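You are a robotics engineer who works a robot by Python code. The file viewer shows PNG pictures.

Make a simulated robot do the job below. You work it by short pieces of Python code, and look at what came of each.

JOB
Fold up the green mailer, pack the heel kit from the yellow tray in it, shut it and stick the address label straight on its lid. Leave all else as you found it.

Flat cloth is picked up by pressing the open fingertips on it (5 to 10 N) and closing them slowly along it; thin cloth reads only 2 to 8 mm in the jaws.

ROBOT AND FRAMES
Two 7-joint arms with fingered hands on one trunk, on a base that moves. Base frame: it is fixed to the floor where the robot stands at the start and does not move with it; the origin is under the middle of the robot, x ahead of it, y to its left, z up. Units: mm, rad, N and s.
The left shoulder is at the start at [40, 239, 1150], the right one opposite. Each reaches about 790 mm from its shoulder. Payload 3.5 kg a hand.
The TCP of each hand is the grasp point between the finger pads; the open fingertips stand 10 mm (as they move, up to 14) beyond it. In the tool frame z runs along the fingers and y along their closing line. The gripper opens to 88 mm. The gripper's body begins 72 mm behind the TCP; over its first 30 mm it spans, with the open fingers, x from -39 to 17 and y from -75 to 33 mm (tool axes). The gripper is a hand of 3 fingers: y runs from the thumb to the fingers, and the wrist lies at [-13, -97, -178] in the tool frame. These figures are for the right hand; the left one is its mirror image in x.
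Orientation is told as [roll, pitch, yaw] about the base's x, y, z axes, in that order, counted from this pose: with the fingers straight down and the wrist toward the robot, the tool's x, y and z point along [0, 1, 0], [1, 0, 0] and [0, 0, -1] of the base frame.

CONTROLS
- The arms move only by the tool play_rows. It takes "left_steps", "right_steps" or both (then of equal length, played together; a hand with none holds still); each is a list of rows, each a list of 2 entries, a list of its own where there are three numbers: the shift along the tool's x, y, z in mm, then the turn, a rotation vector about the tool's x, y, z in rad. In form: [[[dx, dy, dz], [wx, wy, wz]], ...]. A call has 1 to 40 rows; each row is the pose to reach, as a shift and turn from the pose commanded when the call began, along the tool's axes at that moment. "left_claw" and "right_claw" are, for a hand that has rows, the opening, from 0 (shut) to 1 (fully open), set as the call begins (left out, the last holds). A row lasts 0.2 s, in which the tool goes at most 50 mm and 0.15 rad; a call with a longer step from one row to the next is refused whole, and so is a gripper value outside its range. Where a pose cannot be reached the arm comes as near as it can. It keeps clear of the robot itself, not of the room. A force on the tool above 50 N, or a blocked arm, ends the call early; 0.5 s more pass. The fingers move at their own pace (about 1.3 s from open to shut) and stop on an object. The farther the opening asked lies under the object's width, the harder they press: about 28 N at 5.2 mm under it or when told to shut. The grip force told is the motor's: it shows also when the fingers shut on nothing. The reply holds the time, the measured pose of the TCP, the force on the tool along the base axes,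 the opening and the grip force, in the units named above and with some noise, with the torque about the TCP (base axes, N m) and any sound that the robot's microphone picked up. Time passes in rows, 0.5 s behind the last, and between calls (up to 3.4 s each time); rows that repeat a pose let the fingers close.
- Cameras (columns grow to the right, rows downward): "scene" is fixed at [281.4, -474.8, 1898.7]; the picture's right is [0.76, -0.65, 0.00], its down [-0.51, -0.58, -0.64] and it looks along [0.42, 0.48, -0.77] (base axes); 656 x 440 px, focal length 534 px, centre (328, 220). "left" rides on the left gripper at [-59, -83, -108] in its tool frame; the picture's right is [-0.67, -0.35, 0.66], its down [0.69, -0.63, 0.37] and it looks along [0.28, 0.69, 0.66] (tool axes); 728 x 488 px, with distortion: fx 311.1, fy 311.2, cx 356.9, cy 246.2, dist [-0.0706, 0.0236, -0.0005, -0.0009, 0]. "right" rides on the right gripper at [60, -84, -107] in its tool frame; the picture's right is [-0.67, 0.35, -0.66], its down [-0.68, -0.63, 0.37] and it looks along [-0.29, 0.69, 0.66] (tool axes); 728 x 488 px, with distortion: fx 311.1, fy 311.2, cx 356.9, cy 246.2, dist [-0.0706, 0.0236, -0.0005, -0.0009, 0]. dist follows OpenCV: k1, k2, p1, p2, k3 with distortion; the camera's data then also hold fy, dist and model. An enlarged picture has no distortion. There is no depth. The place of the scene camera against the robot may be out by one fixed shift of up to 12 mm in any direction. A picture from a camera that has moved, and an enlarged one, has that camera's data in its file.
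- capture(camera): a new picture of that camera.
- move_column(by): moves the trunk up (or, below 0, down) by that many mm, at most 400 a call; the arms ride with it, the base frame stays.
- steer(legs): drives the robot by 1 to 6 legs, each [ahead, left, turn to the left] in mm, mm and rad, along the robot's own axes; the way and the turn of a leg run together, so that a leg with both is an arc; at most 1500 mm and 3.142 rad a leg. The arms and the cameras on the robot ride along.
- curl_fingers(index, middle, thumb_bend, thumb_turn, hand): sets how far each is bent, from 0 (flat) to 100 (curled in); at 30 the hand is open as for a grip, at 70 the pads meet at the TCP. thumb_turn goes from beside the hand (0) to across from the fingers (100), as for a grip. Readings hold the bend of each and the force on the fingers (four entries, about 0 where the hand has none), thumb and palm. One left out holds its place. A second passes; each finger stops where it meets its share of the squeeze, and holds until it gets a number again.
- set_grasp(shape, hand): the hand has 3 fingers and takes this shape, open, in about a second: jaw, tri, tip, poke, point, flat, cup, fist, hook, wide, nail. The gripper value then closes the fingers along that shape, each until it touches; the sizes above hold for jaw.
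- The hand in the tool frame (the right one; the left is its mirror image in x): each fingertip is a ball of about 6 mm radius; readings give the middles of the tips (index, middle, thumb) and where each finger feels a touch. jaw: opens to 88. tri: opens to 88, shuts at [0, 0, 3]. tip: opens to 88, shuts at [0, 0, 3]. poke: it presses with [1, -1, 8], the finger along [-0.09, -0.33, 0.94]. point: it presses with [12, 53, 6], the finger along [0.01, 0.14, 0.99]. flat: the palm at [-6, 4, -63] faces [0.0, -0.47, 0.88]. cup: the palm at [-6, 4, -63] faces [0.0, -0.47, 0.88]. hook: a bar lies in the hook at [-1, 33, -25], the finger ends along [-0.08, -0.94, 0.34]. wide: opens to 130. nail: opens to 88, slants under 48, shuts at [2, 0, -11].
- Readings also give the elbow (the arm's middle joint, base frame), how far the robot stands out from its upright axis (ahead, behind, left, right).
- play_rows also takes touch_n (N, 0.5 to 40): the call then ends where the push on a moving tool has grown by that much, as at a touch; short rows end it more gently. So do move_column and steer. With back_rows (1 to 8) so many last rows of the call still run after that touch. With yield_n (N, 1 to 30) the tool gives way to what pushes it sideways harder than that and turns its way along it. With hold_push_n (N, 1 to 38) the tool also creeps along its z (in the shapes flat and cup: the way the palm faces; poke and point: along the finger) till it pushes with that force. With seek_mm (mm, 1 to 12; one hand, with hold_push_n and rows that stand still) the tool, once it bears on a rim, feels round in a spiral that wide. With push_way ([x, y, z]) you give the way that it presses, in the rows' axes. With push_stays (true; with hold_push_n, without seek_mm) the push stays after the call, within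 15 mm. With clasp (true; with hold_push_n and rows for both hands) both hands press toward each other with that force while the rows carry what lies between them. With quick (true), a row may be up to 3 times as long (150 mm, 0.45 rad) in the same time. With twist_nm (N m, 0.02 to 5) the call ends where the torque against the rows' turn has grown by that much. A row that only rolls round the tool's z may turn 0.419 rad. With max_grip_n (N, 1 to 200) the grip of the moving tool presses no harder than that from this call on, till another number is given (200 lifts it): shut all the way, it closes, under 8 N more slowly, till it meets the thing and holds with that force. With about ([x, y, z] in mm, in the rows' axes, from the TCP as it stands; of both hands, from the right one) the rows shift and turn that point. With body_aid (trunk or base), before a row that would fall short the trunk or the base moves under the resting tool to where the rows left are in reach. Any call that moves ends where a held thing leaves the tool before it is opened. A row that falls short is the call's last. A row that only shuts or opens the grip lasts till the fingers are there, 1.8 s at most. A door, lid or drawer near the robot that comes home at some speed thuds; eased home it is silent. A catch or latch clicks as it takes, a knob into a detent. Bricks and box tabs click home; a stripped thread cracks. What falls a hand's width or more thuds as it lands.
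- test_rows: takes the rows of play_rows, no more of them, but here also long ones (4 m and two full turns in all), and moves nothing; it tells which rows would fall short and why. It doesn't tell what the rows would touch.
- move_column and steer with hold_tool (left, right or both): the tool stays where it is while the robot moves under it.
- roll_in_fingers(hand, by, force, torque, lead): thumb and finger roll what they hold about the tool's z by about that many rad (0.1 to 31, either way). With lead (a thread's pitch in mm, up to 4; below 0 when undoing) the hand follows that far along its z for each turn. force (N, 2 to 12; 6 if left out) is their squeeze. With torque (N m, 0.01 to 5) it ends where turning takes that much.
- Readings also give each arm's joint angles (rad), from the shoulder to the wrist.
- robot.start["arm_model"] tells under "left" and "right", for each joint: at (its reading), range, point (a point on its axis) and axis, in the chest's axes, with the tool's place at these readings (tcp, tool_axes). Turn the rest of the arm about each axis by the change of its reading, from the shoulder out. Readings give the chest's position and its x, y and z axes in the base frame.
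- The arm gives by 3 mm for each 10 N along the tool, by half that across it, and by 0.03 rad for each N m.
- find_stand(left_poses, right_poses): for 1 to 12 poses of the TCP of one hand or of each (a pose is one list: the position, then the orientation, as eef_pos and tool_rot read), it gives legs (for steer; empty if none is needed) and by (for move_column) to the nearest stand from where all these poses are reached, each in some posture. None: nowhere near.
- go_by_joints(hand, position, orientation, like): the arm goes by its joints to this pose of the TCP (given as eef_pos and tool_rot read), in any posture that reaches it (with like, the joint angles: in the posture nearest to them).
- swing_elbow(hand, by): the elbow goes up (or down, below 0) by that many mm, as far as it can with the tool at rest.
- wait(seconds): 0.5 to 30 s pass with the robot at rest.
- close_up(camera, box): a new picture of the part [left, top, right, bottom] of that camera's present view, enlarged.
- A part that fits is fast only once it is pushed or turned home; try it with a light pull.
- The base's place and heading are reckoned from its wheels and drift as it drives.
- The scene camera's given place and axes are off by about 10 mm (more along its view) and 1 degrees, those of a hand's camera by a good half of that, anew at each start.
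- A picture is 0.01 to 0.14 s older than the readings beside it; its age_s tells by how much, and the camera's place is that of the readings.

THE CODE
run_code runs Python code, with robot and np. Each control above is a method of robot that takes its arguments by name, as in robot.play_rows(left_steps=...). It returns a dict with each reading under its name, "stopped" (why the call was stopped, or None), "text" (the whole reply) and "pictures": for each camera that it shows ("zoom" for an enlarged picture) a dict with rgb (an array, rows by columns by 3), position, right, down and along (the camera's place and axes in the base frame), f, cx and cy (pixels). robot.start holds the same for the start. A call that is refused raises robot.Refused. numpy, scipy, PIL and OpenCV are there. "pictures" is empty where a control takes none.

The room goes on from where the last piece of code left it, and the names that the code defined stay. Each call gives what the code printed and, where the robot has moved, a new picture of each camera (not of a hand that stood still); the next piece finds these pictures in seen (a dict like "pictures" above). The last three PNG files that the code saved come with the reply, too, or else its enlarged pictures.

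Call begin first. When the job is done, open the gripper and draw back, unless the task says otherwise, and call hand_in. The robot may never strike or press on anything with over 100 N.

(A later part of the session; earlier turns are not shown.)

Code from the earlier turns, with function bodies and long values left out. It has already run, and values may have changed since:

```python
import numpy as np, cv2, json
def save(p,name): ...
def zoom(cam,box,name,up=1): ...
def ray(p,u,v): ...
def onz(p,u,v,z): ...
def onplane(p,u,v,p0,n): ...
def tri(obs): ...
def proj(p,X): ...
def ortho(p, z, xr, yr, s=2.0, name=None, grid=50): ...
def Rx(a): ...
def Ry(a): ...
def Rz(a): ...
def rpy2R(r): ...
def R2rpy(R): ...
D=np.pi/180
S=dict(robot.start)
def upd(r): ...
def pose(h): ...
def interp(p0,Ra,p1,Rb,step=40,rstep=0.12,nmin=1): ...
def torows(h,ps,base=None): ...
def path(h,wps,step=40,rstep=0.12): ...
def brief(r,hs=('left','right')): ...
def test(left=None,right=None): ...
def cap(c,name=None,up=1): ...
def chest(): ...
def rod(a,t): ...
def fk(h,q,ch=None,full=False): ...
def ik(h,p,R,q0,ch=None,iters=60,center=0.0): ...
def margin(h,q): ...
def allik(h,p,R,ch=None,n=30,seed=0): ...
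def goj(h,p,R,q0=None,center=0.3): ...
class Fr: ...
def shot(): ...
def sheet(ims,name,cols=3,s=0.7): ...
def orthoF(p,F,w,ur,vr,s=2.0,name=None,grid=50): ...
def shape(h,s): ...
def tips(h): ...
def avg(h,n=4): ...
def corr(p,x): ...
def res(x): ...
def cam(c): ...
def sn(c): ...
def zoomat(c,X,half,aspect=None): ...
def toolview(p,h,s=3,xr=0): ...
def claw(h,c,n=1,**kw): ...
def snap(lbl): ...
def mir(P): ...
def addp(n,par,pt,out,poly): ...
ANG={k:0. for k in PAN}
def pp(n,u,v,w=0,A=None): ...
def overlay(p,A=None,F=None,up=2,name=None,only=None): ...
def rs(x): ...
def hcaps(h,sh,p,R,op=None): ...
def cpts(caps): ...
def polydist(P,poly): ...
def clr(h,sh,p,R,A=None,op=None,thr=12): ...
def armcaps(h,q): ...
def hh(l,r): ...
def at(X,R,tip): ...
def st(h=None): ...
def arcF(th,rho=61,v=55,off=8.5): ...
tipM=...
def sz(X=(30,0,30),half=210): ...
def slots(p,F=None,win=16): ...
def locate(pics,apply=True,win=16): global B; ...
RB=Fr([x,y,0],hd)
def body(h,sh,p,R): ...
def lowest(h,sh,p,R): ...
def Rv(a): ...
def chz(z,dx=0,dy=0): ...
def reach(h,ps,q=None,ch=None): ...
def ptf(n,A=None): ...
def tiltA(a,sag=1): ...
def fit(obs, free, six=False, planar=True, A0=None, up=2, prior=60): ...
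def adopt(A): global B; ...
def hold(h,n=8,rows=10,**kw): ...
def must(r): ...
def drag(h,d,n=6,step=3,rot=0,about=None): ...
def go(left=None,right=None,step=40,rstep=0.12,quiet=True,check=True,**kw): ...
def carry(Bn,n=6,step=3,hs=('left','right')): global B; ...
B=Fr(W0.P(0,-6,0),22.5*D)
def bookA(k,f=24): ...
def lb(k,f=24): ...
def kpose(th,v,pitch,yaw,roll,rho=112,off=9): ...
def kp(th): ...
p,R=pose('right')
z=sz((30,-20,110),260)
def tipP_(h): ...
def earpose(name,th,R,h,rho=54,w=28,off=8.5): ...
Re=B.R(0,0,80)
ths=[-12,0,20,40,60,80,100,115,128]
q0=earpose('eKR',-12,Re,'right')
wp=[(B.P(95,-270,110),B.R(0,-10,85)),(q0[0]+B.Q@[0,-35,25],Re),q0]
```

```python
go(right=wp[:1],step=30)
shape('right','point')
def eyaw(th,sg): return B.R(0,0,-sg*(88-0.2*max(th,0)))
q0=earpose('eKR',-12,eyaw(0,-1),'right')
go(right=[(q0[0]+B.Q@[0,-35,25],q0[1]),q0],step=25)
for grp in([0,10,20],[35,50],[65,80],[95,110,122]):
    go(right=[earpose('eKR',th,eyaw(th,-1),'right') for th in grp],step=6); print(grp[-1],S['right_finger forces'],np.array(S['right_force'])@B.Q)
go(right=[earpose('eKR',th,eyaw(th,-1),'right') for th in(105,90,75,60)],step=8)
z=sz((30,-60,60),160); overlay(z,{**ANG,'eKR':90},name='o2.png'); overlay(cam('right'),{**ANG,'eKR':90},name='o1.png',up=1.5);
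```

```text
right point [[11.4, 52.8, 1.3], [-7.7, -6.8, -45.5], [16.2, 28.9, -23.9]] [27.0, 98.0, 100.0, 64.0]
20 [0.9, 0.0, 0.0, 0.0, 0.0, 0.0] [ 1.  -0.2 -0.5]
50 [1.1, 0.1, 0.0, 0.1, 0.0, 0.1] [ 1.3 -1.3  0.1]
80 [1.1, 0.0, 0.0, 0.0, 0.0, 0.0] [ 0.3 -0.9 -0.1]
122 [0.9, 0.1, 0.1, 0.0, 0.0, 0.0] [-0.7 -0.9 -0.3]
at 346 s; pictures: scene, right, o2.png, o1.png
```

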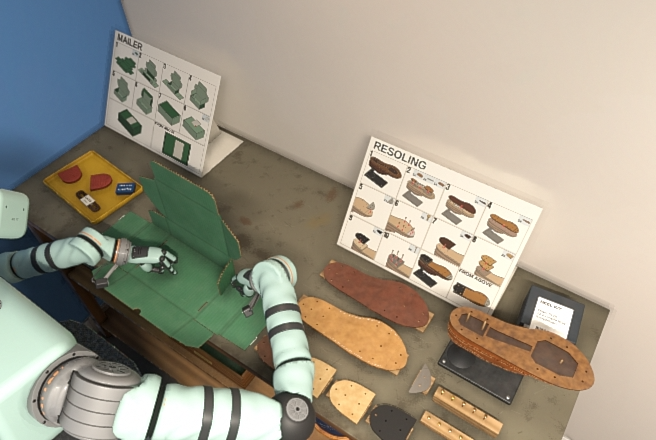

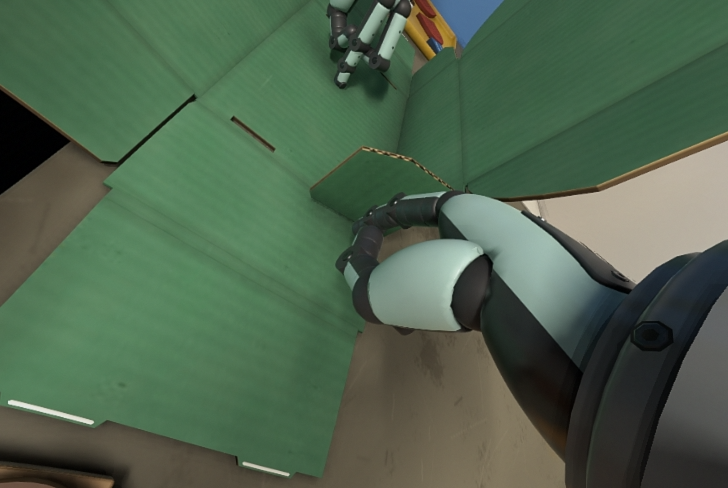

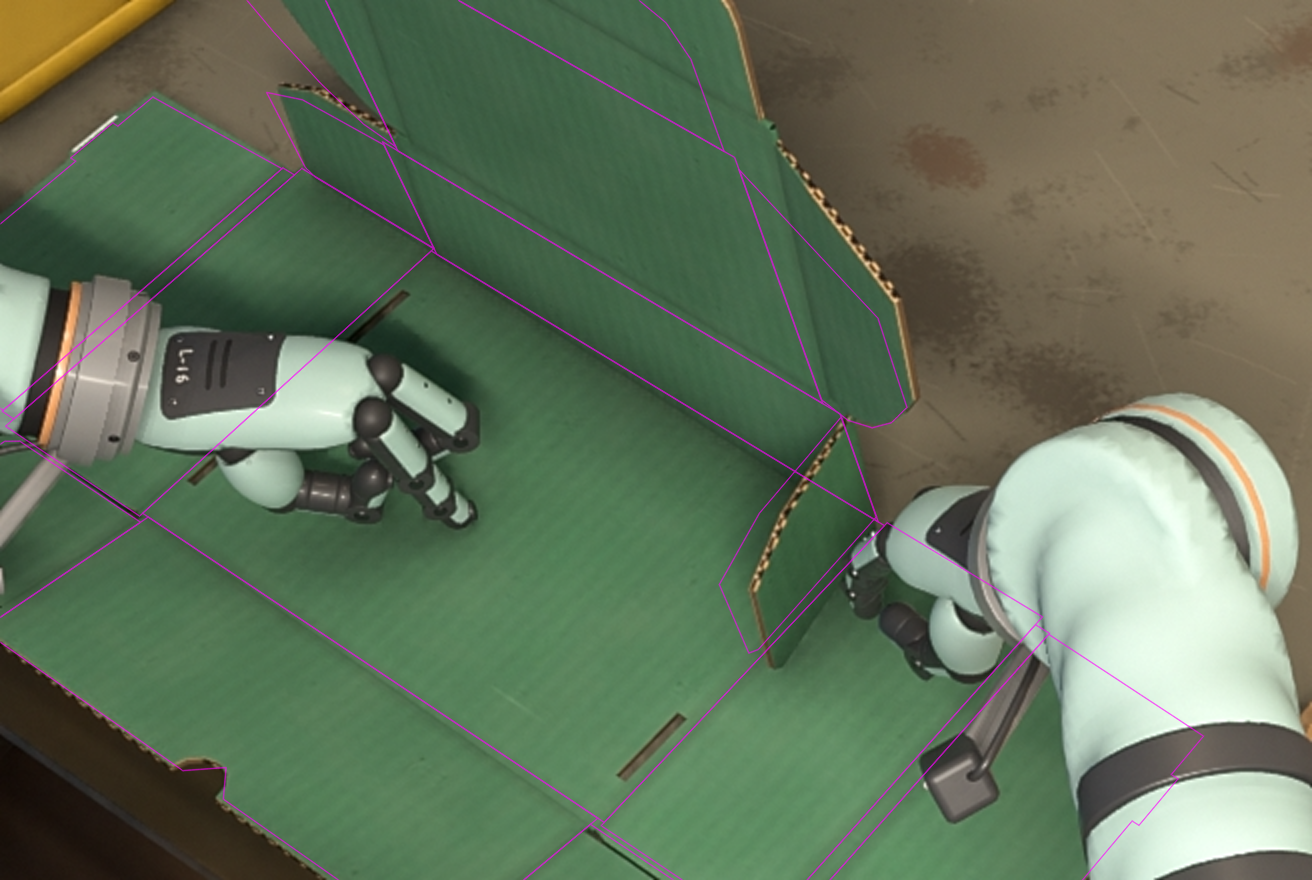

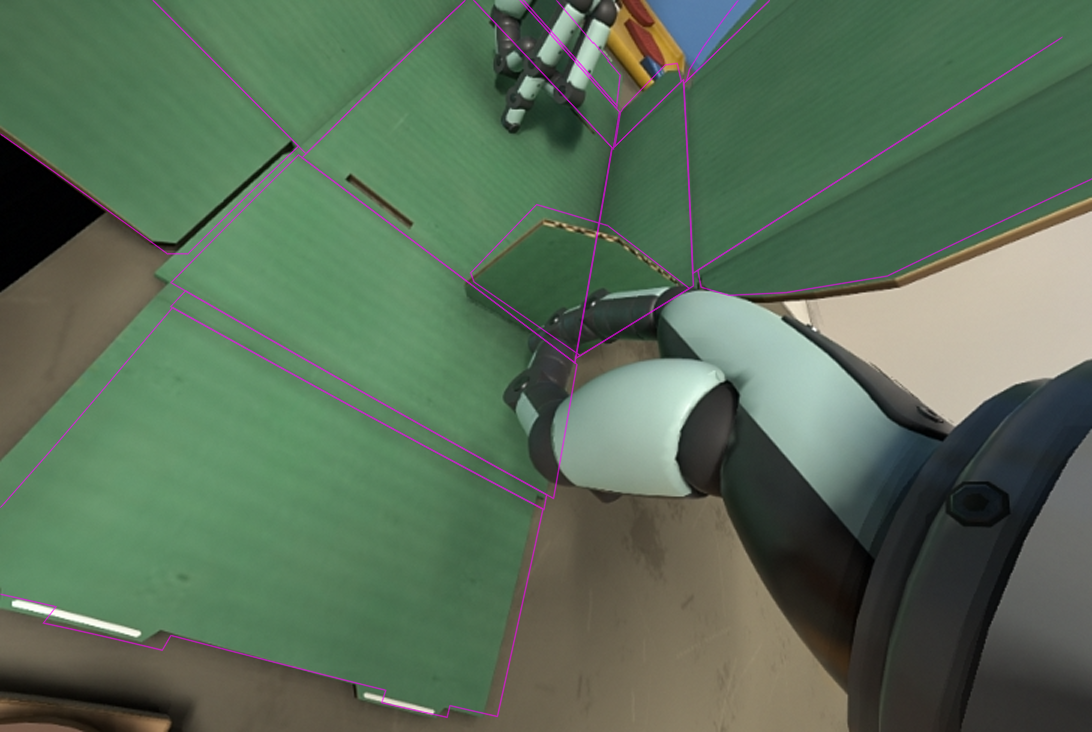

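```python
go(right=[earpose('eKR',th,eyaw(th,-1),'right') for th in(75,90,105,118,131)],step=8); print(S['right_finger forces'])
go(right=[earpose('eKR',th,eyaw(th,-1),'right') for th in(115,100,85,70)],step=8)
p,R=pose('right'); go(right=[(p+B.Q@[-25,-40,30],R),(B.P(-40,-220,110),B.R(0,0,60))],step=30)
z=sz((30,-60,60),160); overlay(z,{**ANG,'K':90,'eKR':90},name='o2.png'); overlay(cam('right'),{**ANG,'K':90,'eKR':90},name='o1.png',up=1.5);
locate([cam('right')],apply=False);locate([cam('left')],apply=False)
```

```text
[1.2, 0.0, 0.0, 0.0, 0.0, 0.0]
too few [('s4', array([ -39. , -109.4]), array([ -41.5, -107.2]))]
['s3', 's4'] shift [-3.6  3.6] turn -1.27 res 0.6
at 352 s; pictures: scene, right, o2.png, o1.png
```

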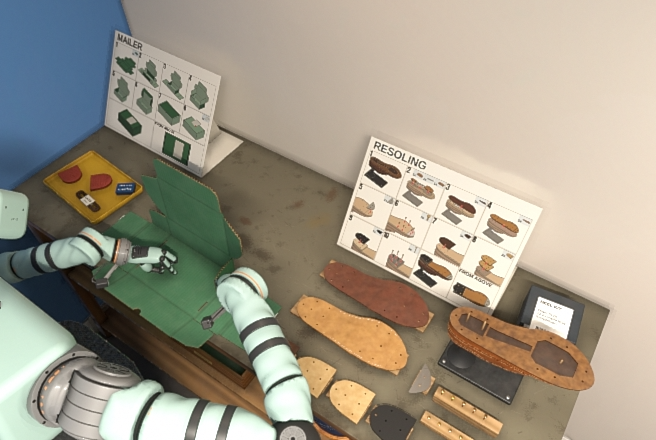

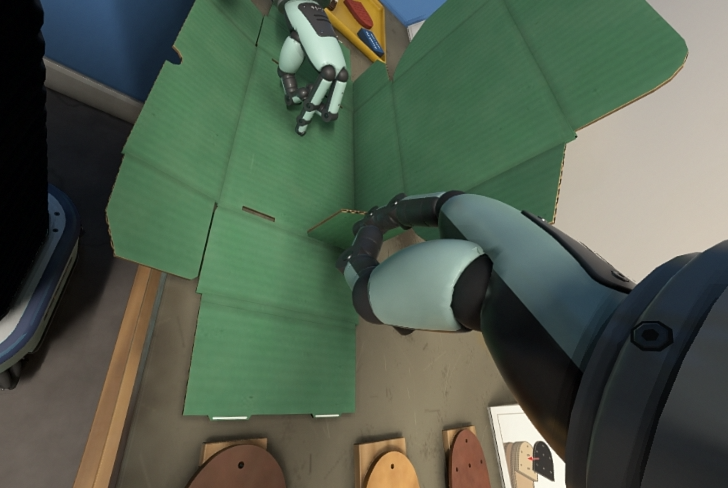

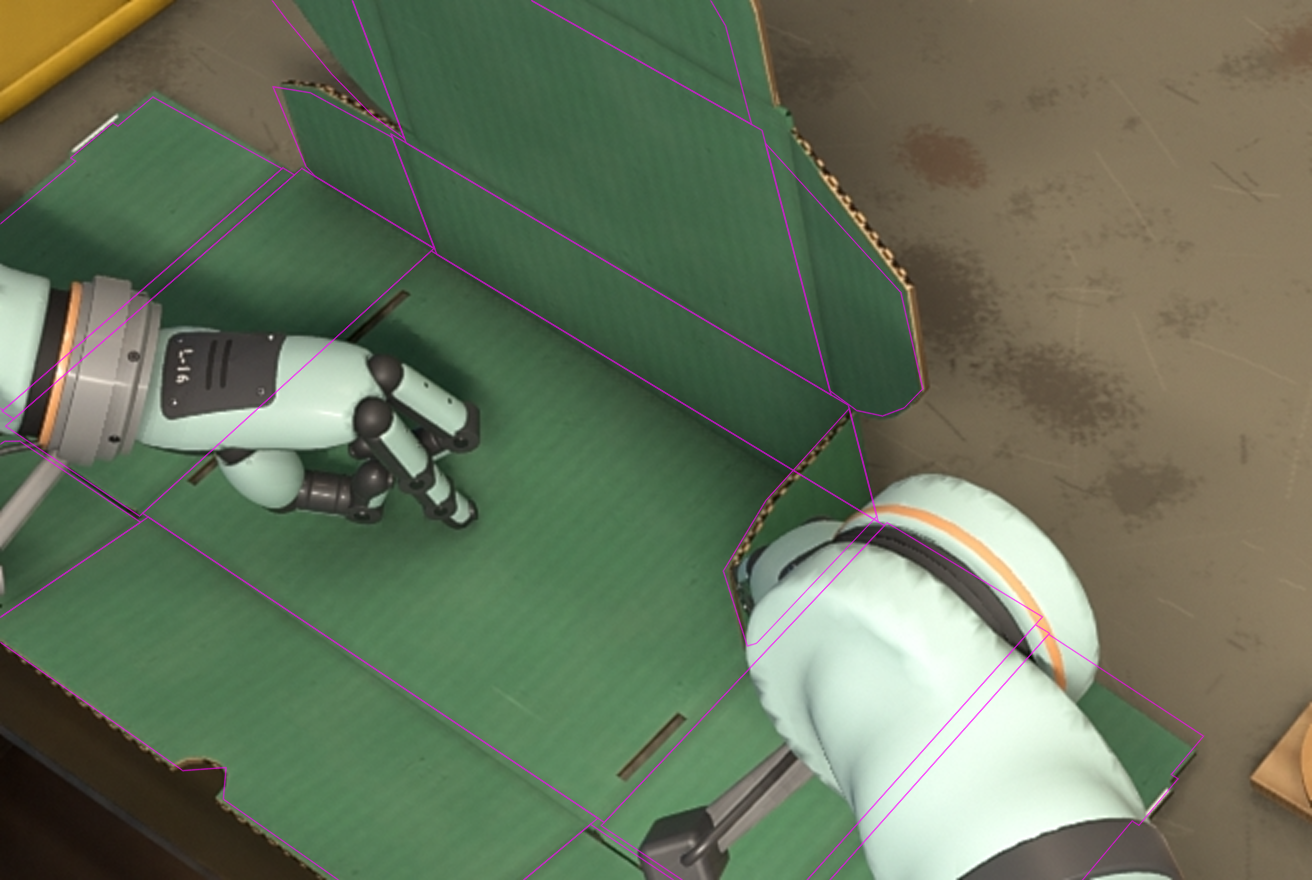

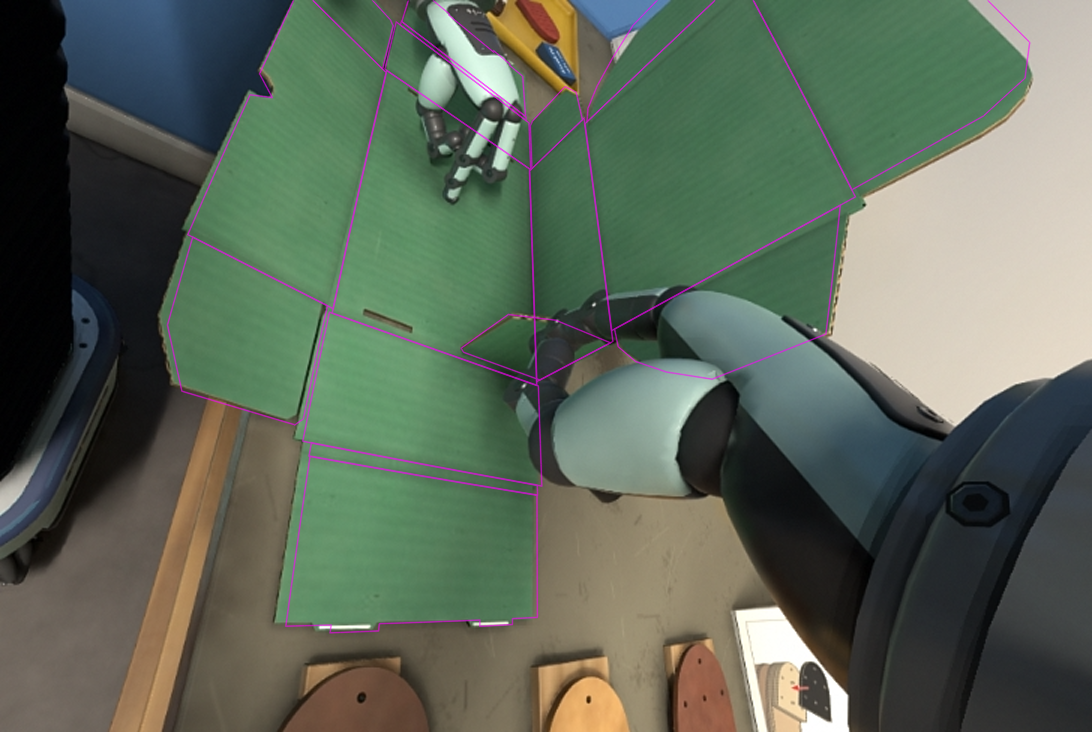

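```python
ANG['K']=88; ANG['eKR']=89
p,R=pose('left'); go(left=[(p+[0,0,20],R),(B.P(-30,190,110),B.R(0,-10,-70))],step=25)
r=upd(robot.move_column(by=50,hold_tool='both')); print(r['stopped'],RB.inv(S['chest position']))
shape('right','jaw'); shape('left','point')
locate([cam('right'),cam('left')])
RHr=Rv(7)@B.R(0,-2,87); pHr=B.P(8,-25,7)
for f in(100,130): print(clr('right','jaw',pHr,RHr,A={**ANG,'F':f},thr=25))
for th in ths:
    q=earpose('eKL',th,eyaw(th,1),'left'); print(th,clr('left','point',*q,A={**ANG,'eKL':max(th,0)}),hh(hcaps('left','point',*q),hcaps('right','jaw',pHr,RHr)))
q0=earpose('eKL',-12,eyaw(0,1),'left')
wp=[(q0[0]+B.Q@[-20,45,75],q0[1]),(q0[0]+B.Q@[0,35,25],q0[1]),q0]
test(left=wp+[earpose('eKL',th,eyaw(th,1),'left') for th in ths])
for q in path('left',wp,40,0.2): print(clr('left','point',*q),end='; ')
wr=[(pHr+[0,0,90],RHr),(pHr+[0,0,8],RHr)]
for q in path('right',wr,40,0.2): print(clr('right','jaw',*q),end='; ')
```

```text
None [  12.4   -2.1 1162.7]
right jaw [[5.6, 48.1, 3.4], [-9.4, 46.0, 4.4], [1.1, -44.0, 3.1]] [31.0, 33.0, 35.0, 97.0]
left point [[-11.5, 54.8, -0.4], [8.1, -7.3, -43.8], [-15.9, 28.6, -22.7]] [27.0, 96.0, 99.0, 64.0]
['s2', 's4', 's1', 's2', 's4'] shift [-2.3 -0.4] turn -0.88 res 0.9
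[481.9 328.5 804.3] 14.83711758500737
{'base': ('t2', -2.0), 'F': ('cam', 14.6), 'eFR': ('cam', 16.4)}
{'base': ('t2', -2.0), 'F': ('t0', 10.6)}
-12 {'eKL': ('t2', 6.3)} ('i2', 'm1', 143.9)
0 {'eKL': ('i1', -1.4)} ('i2', 'm1', 141.6)
20 {'eKL': ('i1', -1.3)} ('i2', 'm1', 134.4)
40 {'eKL': ('i1', -1.2)} ('i2', 'm1', 123.3)
60 {'eKL': ('i1', -1.0)} ('i2', 'm1', 108.8)
80 {'eKL': ('i1', -0.8)} ('i2', 'm1', 91.6)
100 {'eKL': ('i1', -0.6)} ('i2', 'm1', 72.9)
115 {'eKL': ('i1', -0.4)} ('i2', 'm1', 59.0)
128 {'eKL': ('i1', -0.4)} ('i2', 'm1', 48.1)
every row is in reach
left fingertips at the last pose, as now bent (base frame): [[485.0, 417.0, 834.0], [458.0, 476.0, 877.0], [465.0, 434.0, 856.0]]
{}; {}; {}; {}; {}; {}; {'eKL': ('i1', 9.2)}; {'eKL': ('t2', 6.3)}; {}; {}; {}; {}; {}; {}; {}; {}; {'base': ('t2', 6.0)};
at 359 s; pictures: scene, right, left
```

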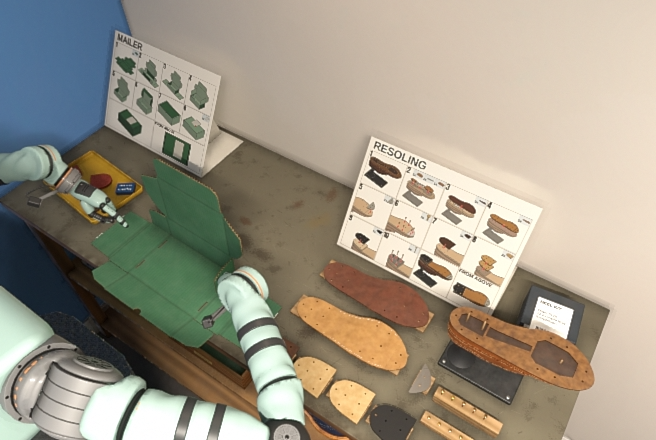

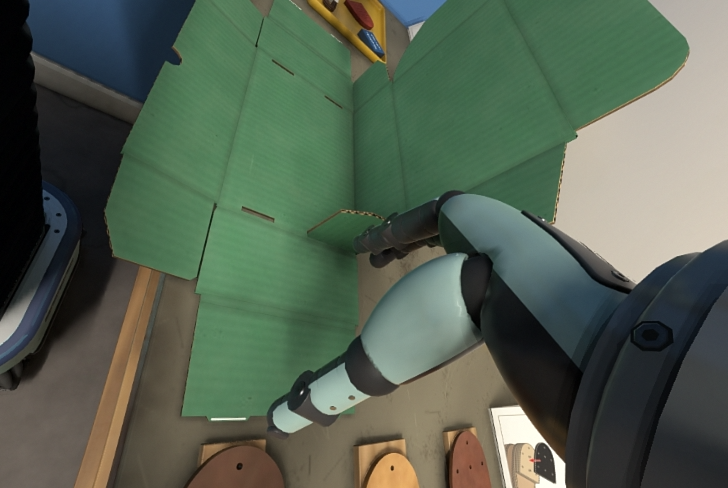

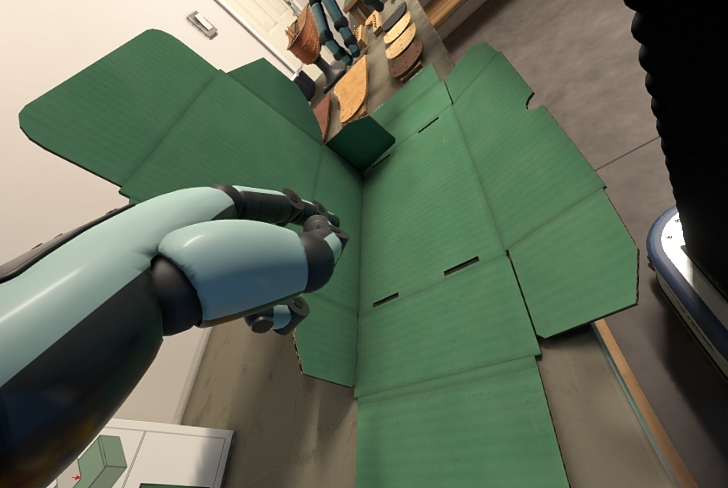

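```python
go(right=wr,left=wp[:2],step=25)
hold('right',20,10)
go(left=[q0],step=15)
for grp in([0,10,20],[35,50],[65,80],[95,110,120,130]):
    go(left=[earpose('eKL',th,eyaw(th,1),'left') for th in grp],step=6); print(grp[-1],S['left_finger forces'],np.array(S['left_force'])@B.Q)
go(left=[earpose('eKL',th,eyaw(th,1),'left') for th in(115,100,85,70)],step=8)
p,R=pose('left'); go(left=[(p+B.Q@[-25,40,30],R),(B.P(-50,220,100),B.R(0,0,-65))],step=30)
ANG['eKL']=89
z=sz((30,0,60),200); overlay(z,name='o2.png'); overlay(cam('left'),name='o1.png',up=1.5);
```

```text
right B: [  6.6 -24.8   5.8] rpy [-7.3 -2.  87.1] tips [[4.4, 24.7, 4.8], [19.5, 24.4, 5.4], [5.2, -76.6, 3.4]] F [-0.  -2.8 21.5] ff [0.0, 7.5, 0.0, 0.0, 13.6, 0.0]
20 [0.8, 0.0, 0.0, 0.0, 0.1, 0.1] [ 0.9 -0.  -0.2]
50 [1.0, 0.0, 0.1, 0.1, 0.1, 0.1] [ 0.8  0.7 -0.8]
80 [0.9, 0.0, 0.0, 0.0, 0.0, 0.0] [ 0.   0.8 -0.2]
130 [1.1, 0.0, 0.1, 0.0, 0.0, 0.0] [-0.2  0.9 -0.2]
at 387 s; pictures: scene, right, left, o2.png, o1.png
```

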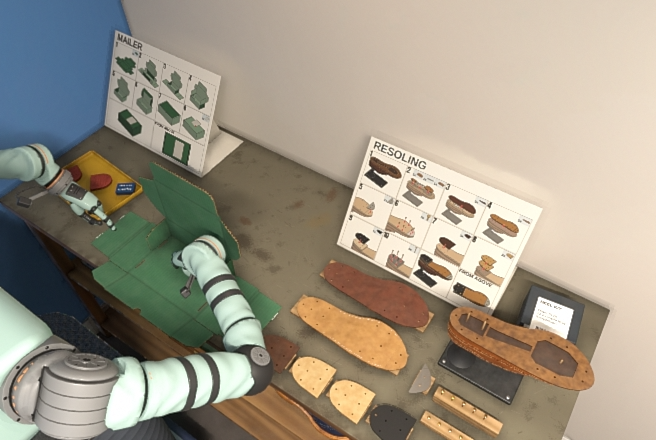

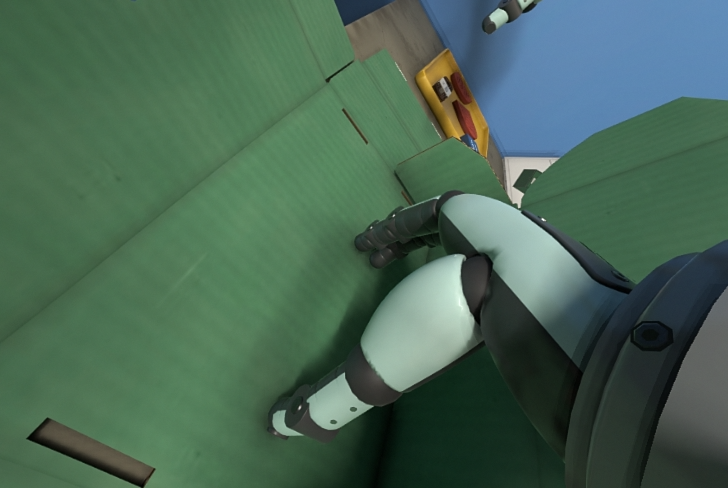

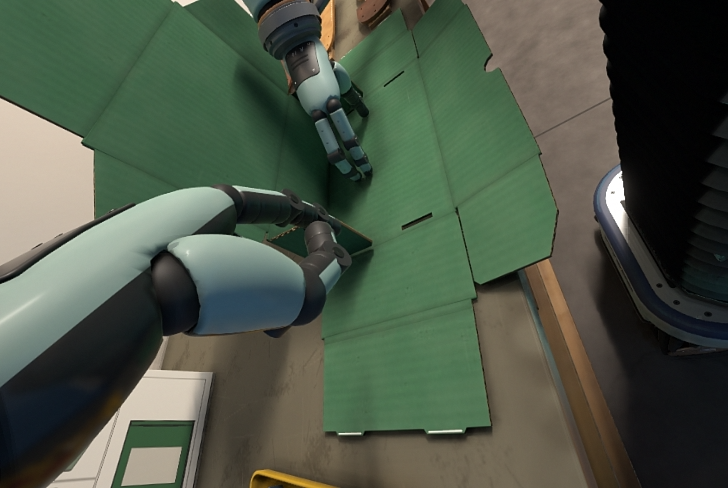

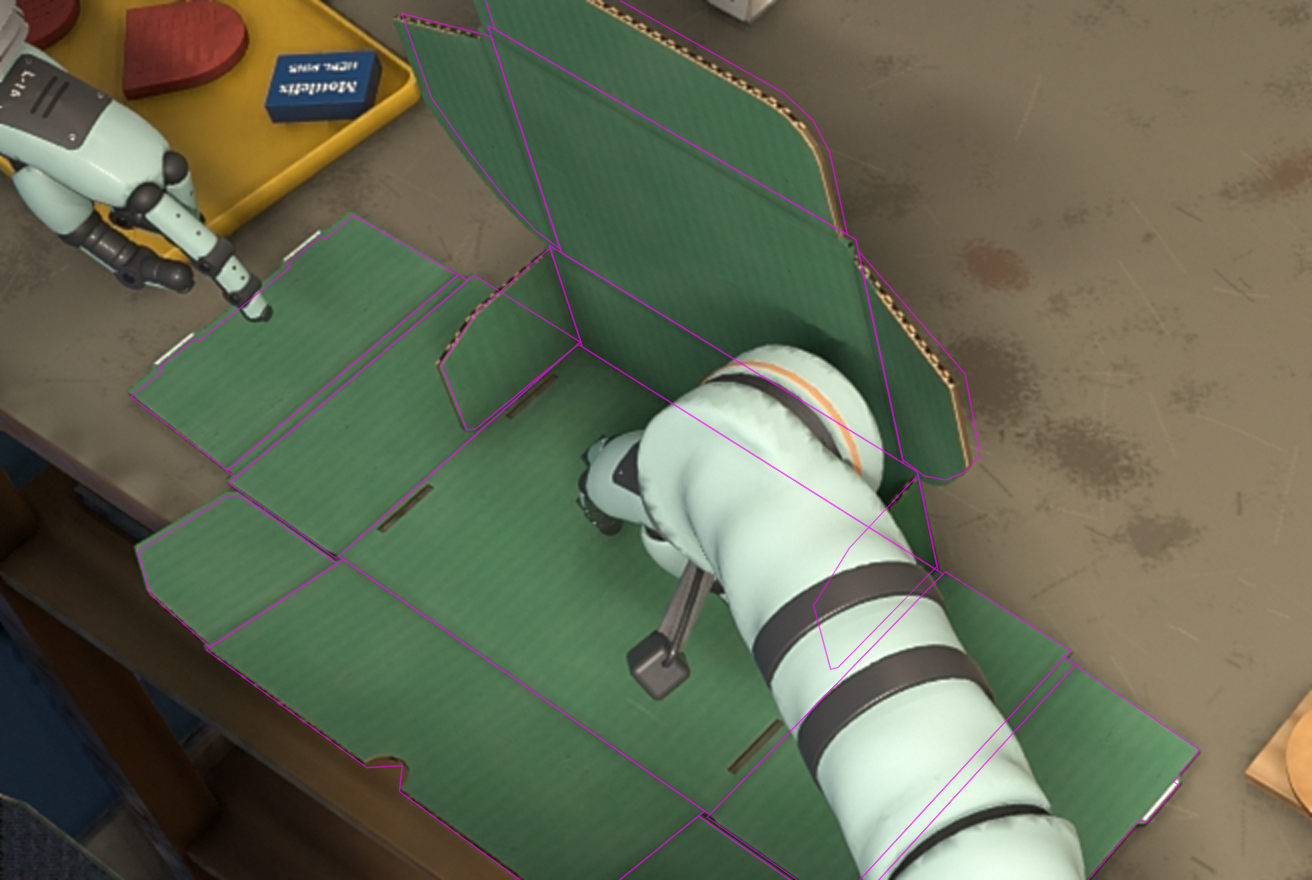

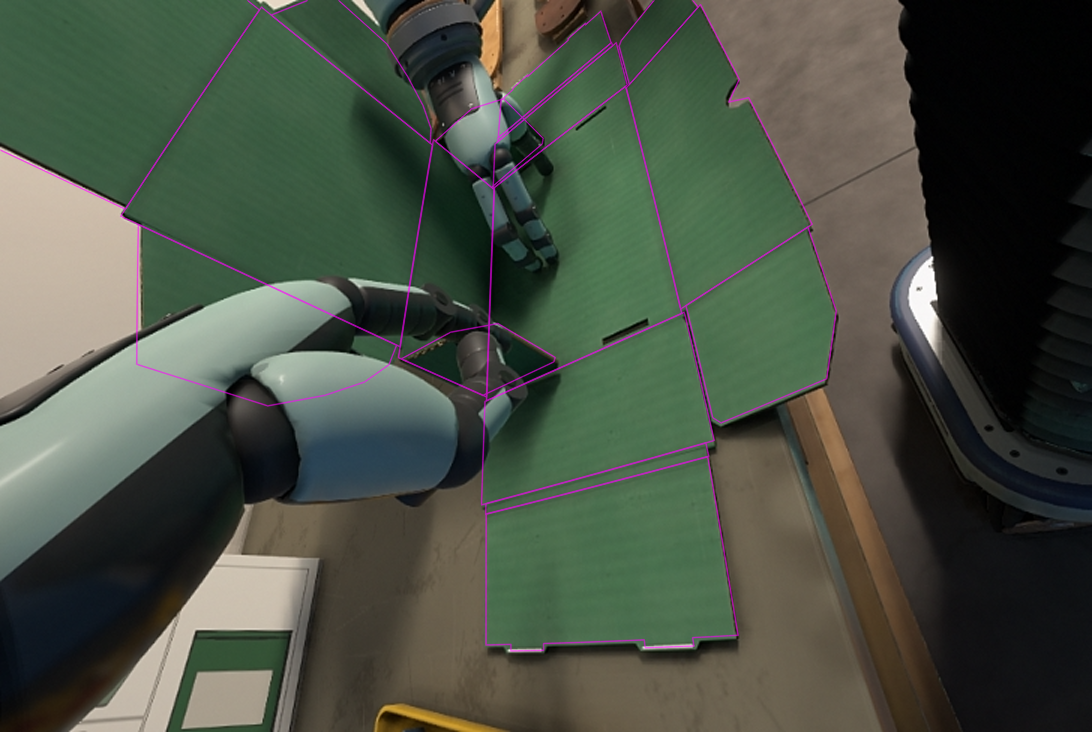

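```python
RL2=B.R(0,-36,-62)
def fpose(th,v=45,rho=60): 
    R=B.R(0,-36+max(0,th-60)*0.3,-62+max(0,th-30)*0.1); return at(arcF(th,rho=rho,v=v),R,tipM),R
go(left=[(B.P(-120,230,70),B.R(0,-30,-70))],step=30)
shape('left','flat')
wp=[(at([-178,110,70],B.R(0,-36,-72),tipM),B.R(0,-36,-72)),(at([-172,60,-8],RL2,tipM),RL2),fpose(0)]
for q in path('left',wp,30,0.2): print(clr('left','flat',*q),body('left','flat',*q),end='; ')
for th in(20,60,90,110,128): q=fpose(th); print(th,clr('left','flat',*q,A={**ANG,'F':th}),hh(hcaps('left','flat',*q),hcaps('right','jaw',*pose('right'))))
test(left=wp+[fpose(t) for t in(20,60,90,110,128)])
go(left=wp,step=20)
for grp in([10,20,30],[40,50,60],[70,80,90],[100,110],[116,122]):
    go(left=[fpose(th) for th in grp],step=6); print(grp[-1],S['left_finger forces'],B.inv(tips('left')[1]),B.inv(tips('right'))[1:].round(1).tolist())
go(left=[fpose(th) for th in(110,100,90,80,70)],step=8)
ANG['F']=90
z=sz((0,0,60),200); overlay(z,name='o2.png'); overlay(cam('left'),name='o1.png',up=1.5);
```

```text
left flat [[-9.5, 78.7, -18.9], [9.0, 85.0, -12.1], [-34.7, 46.3, -39.1]] [2.0, 4.0, 35.0, 23.0]
{} ('t2', 134); {} ('t2', 112); {} ('t2', 91); {} ('t2', 69); {} ('t2', 47); {} ('t2', 41); {} ('t2', 36); {} ('t0', 30); {} ('t0', 21); {} ('t0', 37); {'F': ('m0', 11.1)} ('cam', 36); 20 {'F': ('m1', -1.2)} ('m2', 'i1', 124.6)
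60 {'F': ('m2', -0.7)} ('m2', 'palm', 99.6)
90 {'F': ('m2', -0.4)} ('m2', 'palm', 72.1)
110 {'F': ('m2', -0.1)} ('m2', 'i0', 54.3)
128 {'F': ('m2', 0.1)} ('m2', 'i0', 38.1)
every row is in reach
left fingertips at the last pose, as now bent (base frame): [[411.0, 348.0, 862.0], [430.0, 357.0, 861.0], [368.0, 351.0, 872.0]]
30 [0.1, 3.9, 0.0, 0.1, 0.0, 0.1] [-131.2   42.6   21.3] [[18.7, 23.7, 5.0], [4.3, -76.1, 5.1]]
60 [0.0, 4.0, 0.0, 0.0, 0.0, 0.0] [-110.8   43.2   50.4] [[18.6, 23.8, 5.3], [4.3, -76.0, 5.0]]
90 [0.0, 3.0, 0.0, 0.0, 0.0, 0.1] [-81.9  46.1  70.6] [[18.6, 23.9, 5.5], [4.4, -75.9, 5.0]]
110 [0.0, 3.6, 0.0, 0.1, 0.0, 0.1] [-58.9  43.3  66.6] [[19.0, 23.8, 5.5], [4.3, -75.9, 5.0]]
122 [0.0, 4.2, 0.0, 0.0, 0.0, 0.1] [-48.4  43.7  60.7] [[20.1, 23.7, 5.5], [4.2, -75.8, 5.0]]
at 415 s; pictures: scene, left, o2.png, o1.png
```

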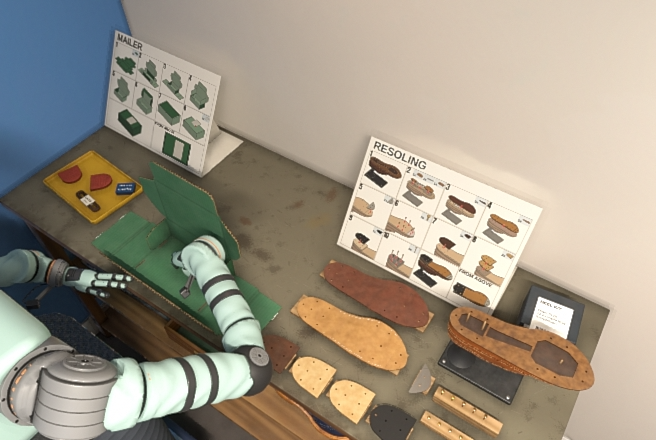

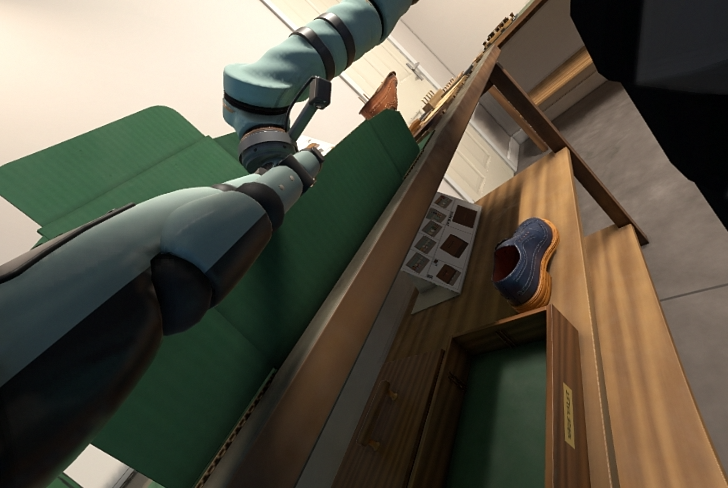

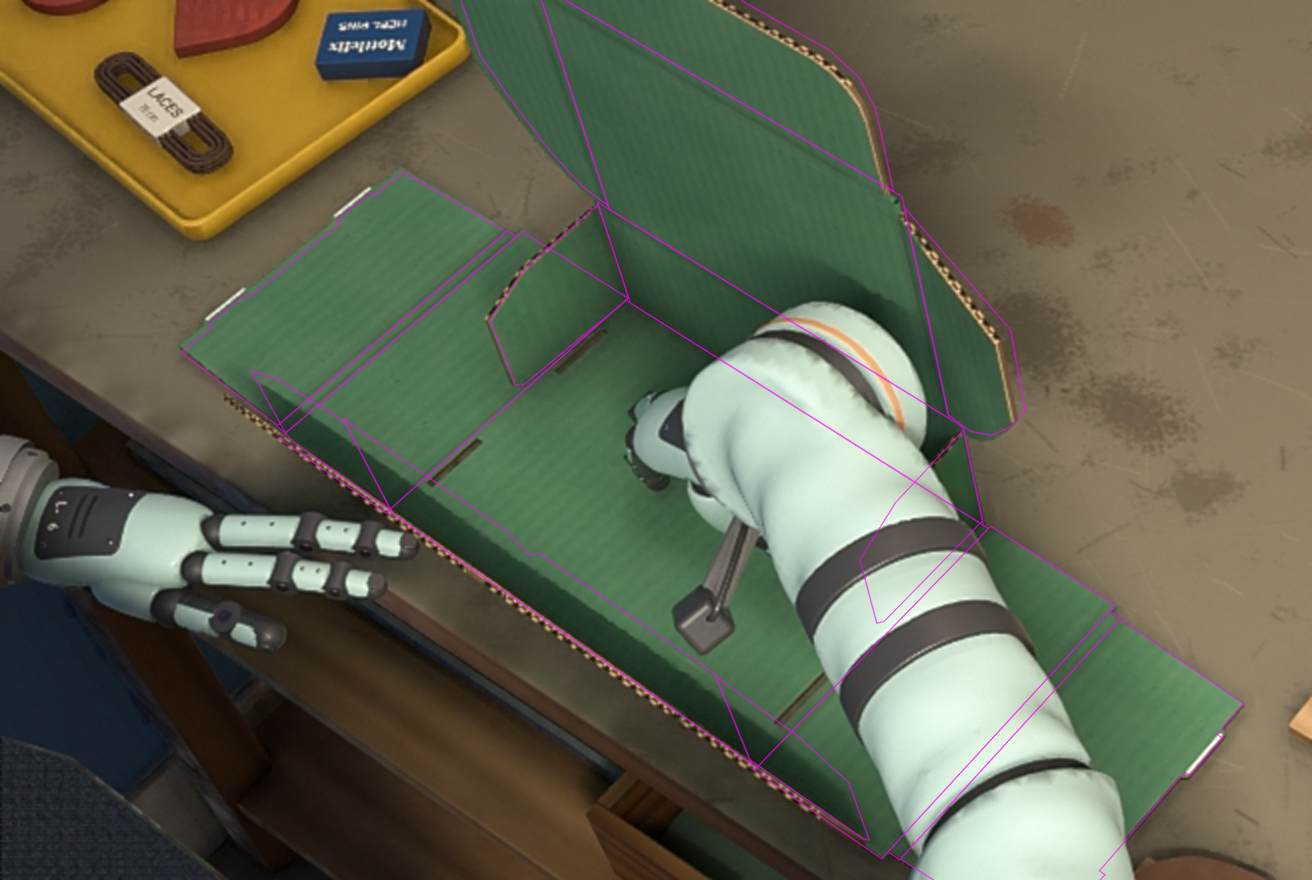

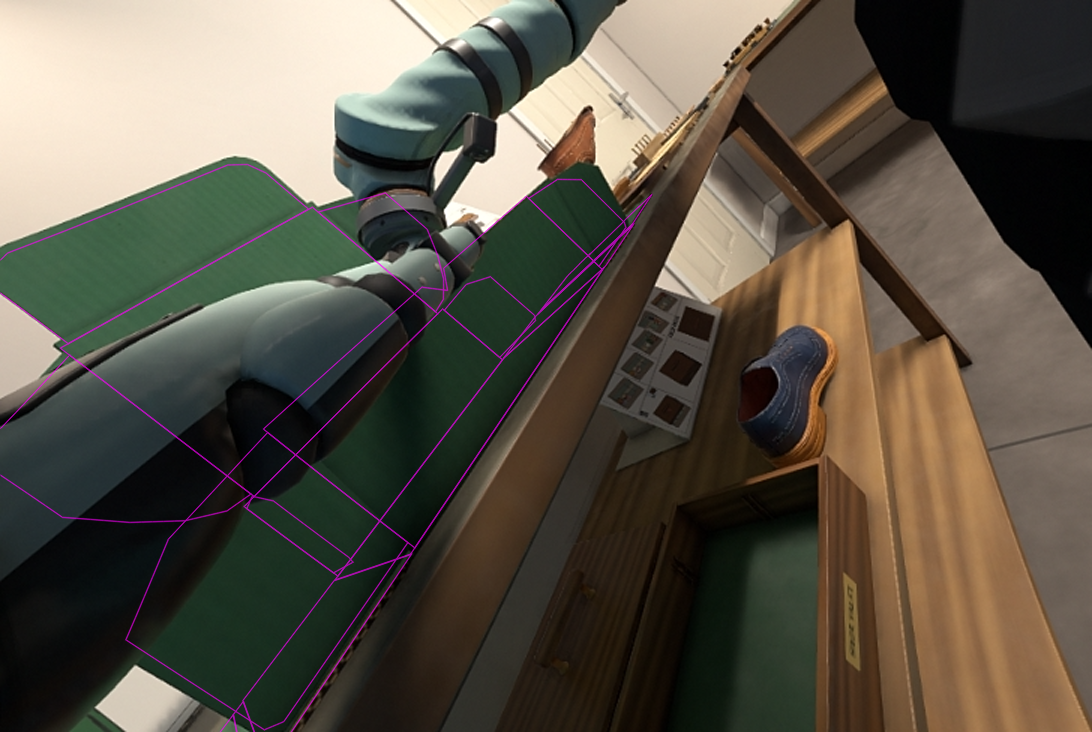

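```python
print(S['left_finger forces'])
def fang():
    t=B.inv(tips('left')[1]); r=np.hypot(t[0]+74,t[2]); return np.arctan2(t[2],-(t[0]+74))/D+np.arcsin(8.5/r)/D
def probeF(ths):
    for th in ths:
        go(left=[fpose(th)],step=6); print(th,round(fang(),1),S['left_finger forces'][1],end=' | ')
    print()
probeF([62,70,78,90,105,122])
for i in range(4):
    upd(robot.wait(seconds=3)); print(round(fang(),1),S['left_finger forces'][1],end=' | ')
print()
probeF([105,95,88,82,76,70])
```

```text
[0.0, 7.8, 0.0, 0.0, 0.0, 0.1]
62 66.6 14.7 | 70 74.2 18.6 | 78 81.8 20.9 | 90 92.9 20.3 | 105 108.3 20.2 | 122 115.7 6.0 | 
125.8 2.8 | 130.0 2.8 | 128.6 2.8 | 128.5 2.6 | 
105 108.7 0.4 | 95 94.1 0.0 | 88 87.6 0.0 | 82 82.2 0.1 | 76 77.7 0.0 | 70 70.8 0.0 |
at 452 s; pictures: scene, left
```

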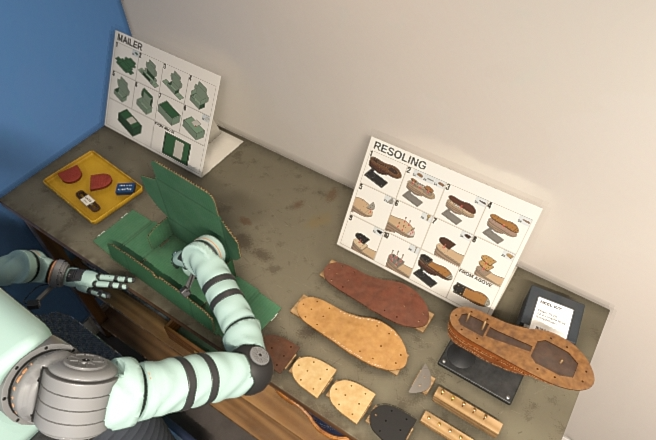

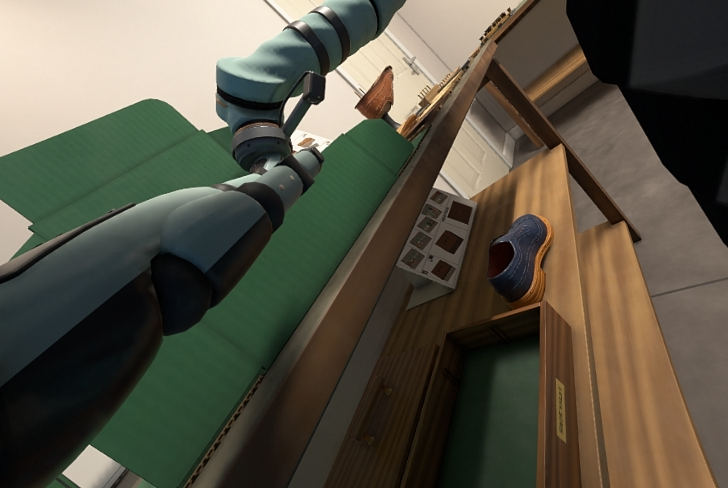

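```python
go(left=[(at([-130,110,110],B.R(0,-20,-65),tipM),B.R(0,-20,-65))],step=25)
z=sz((0,0,60),200); overlay(z,{**ANG,'F':100},name='o2.png'); overlay(cam('left'),{**ANG,'F':100},name='o1.png',up=1.5); st()
```

```text
left B: [-171.3  175.6   69.2] rpy [ -0.1 -19.9 -64.9] tips [[-150.3, 108.9, 115.4], [-130.6, 108.8, 115.0], [-188.9, 132.2, 122.6]] F [ 0.4 -0.  -0.3] ff [0.0, 0.0, 0.0, 0.0, 0.0, 0.1]
right B: [  7.6 -26.3   5.8] rpy [-7.2 -1.4 87. ] tips [[5.5, 23.2, 4.3], [19.1, 23.3, 5.5], [5.7, -75.7, 4.6]] F [ 0.7 -1.8 21.2] ff [0.0, 5.5, 0.1, 0.0, 15.8, 0.0]
at 458 s; pictures: scene, left, o2.png, o1.png
```

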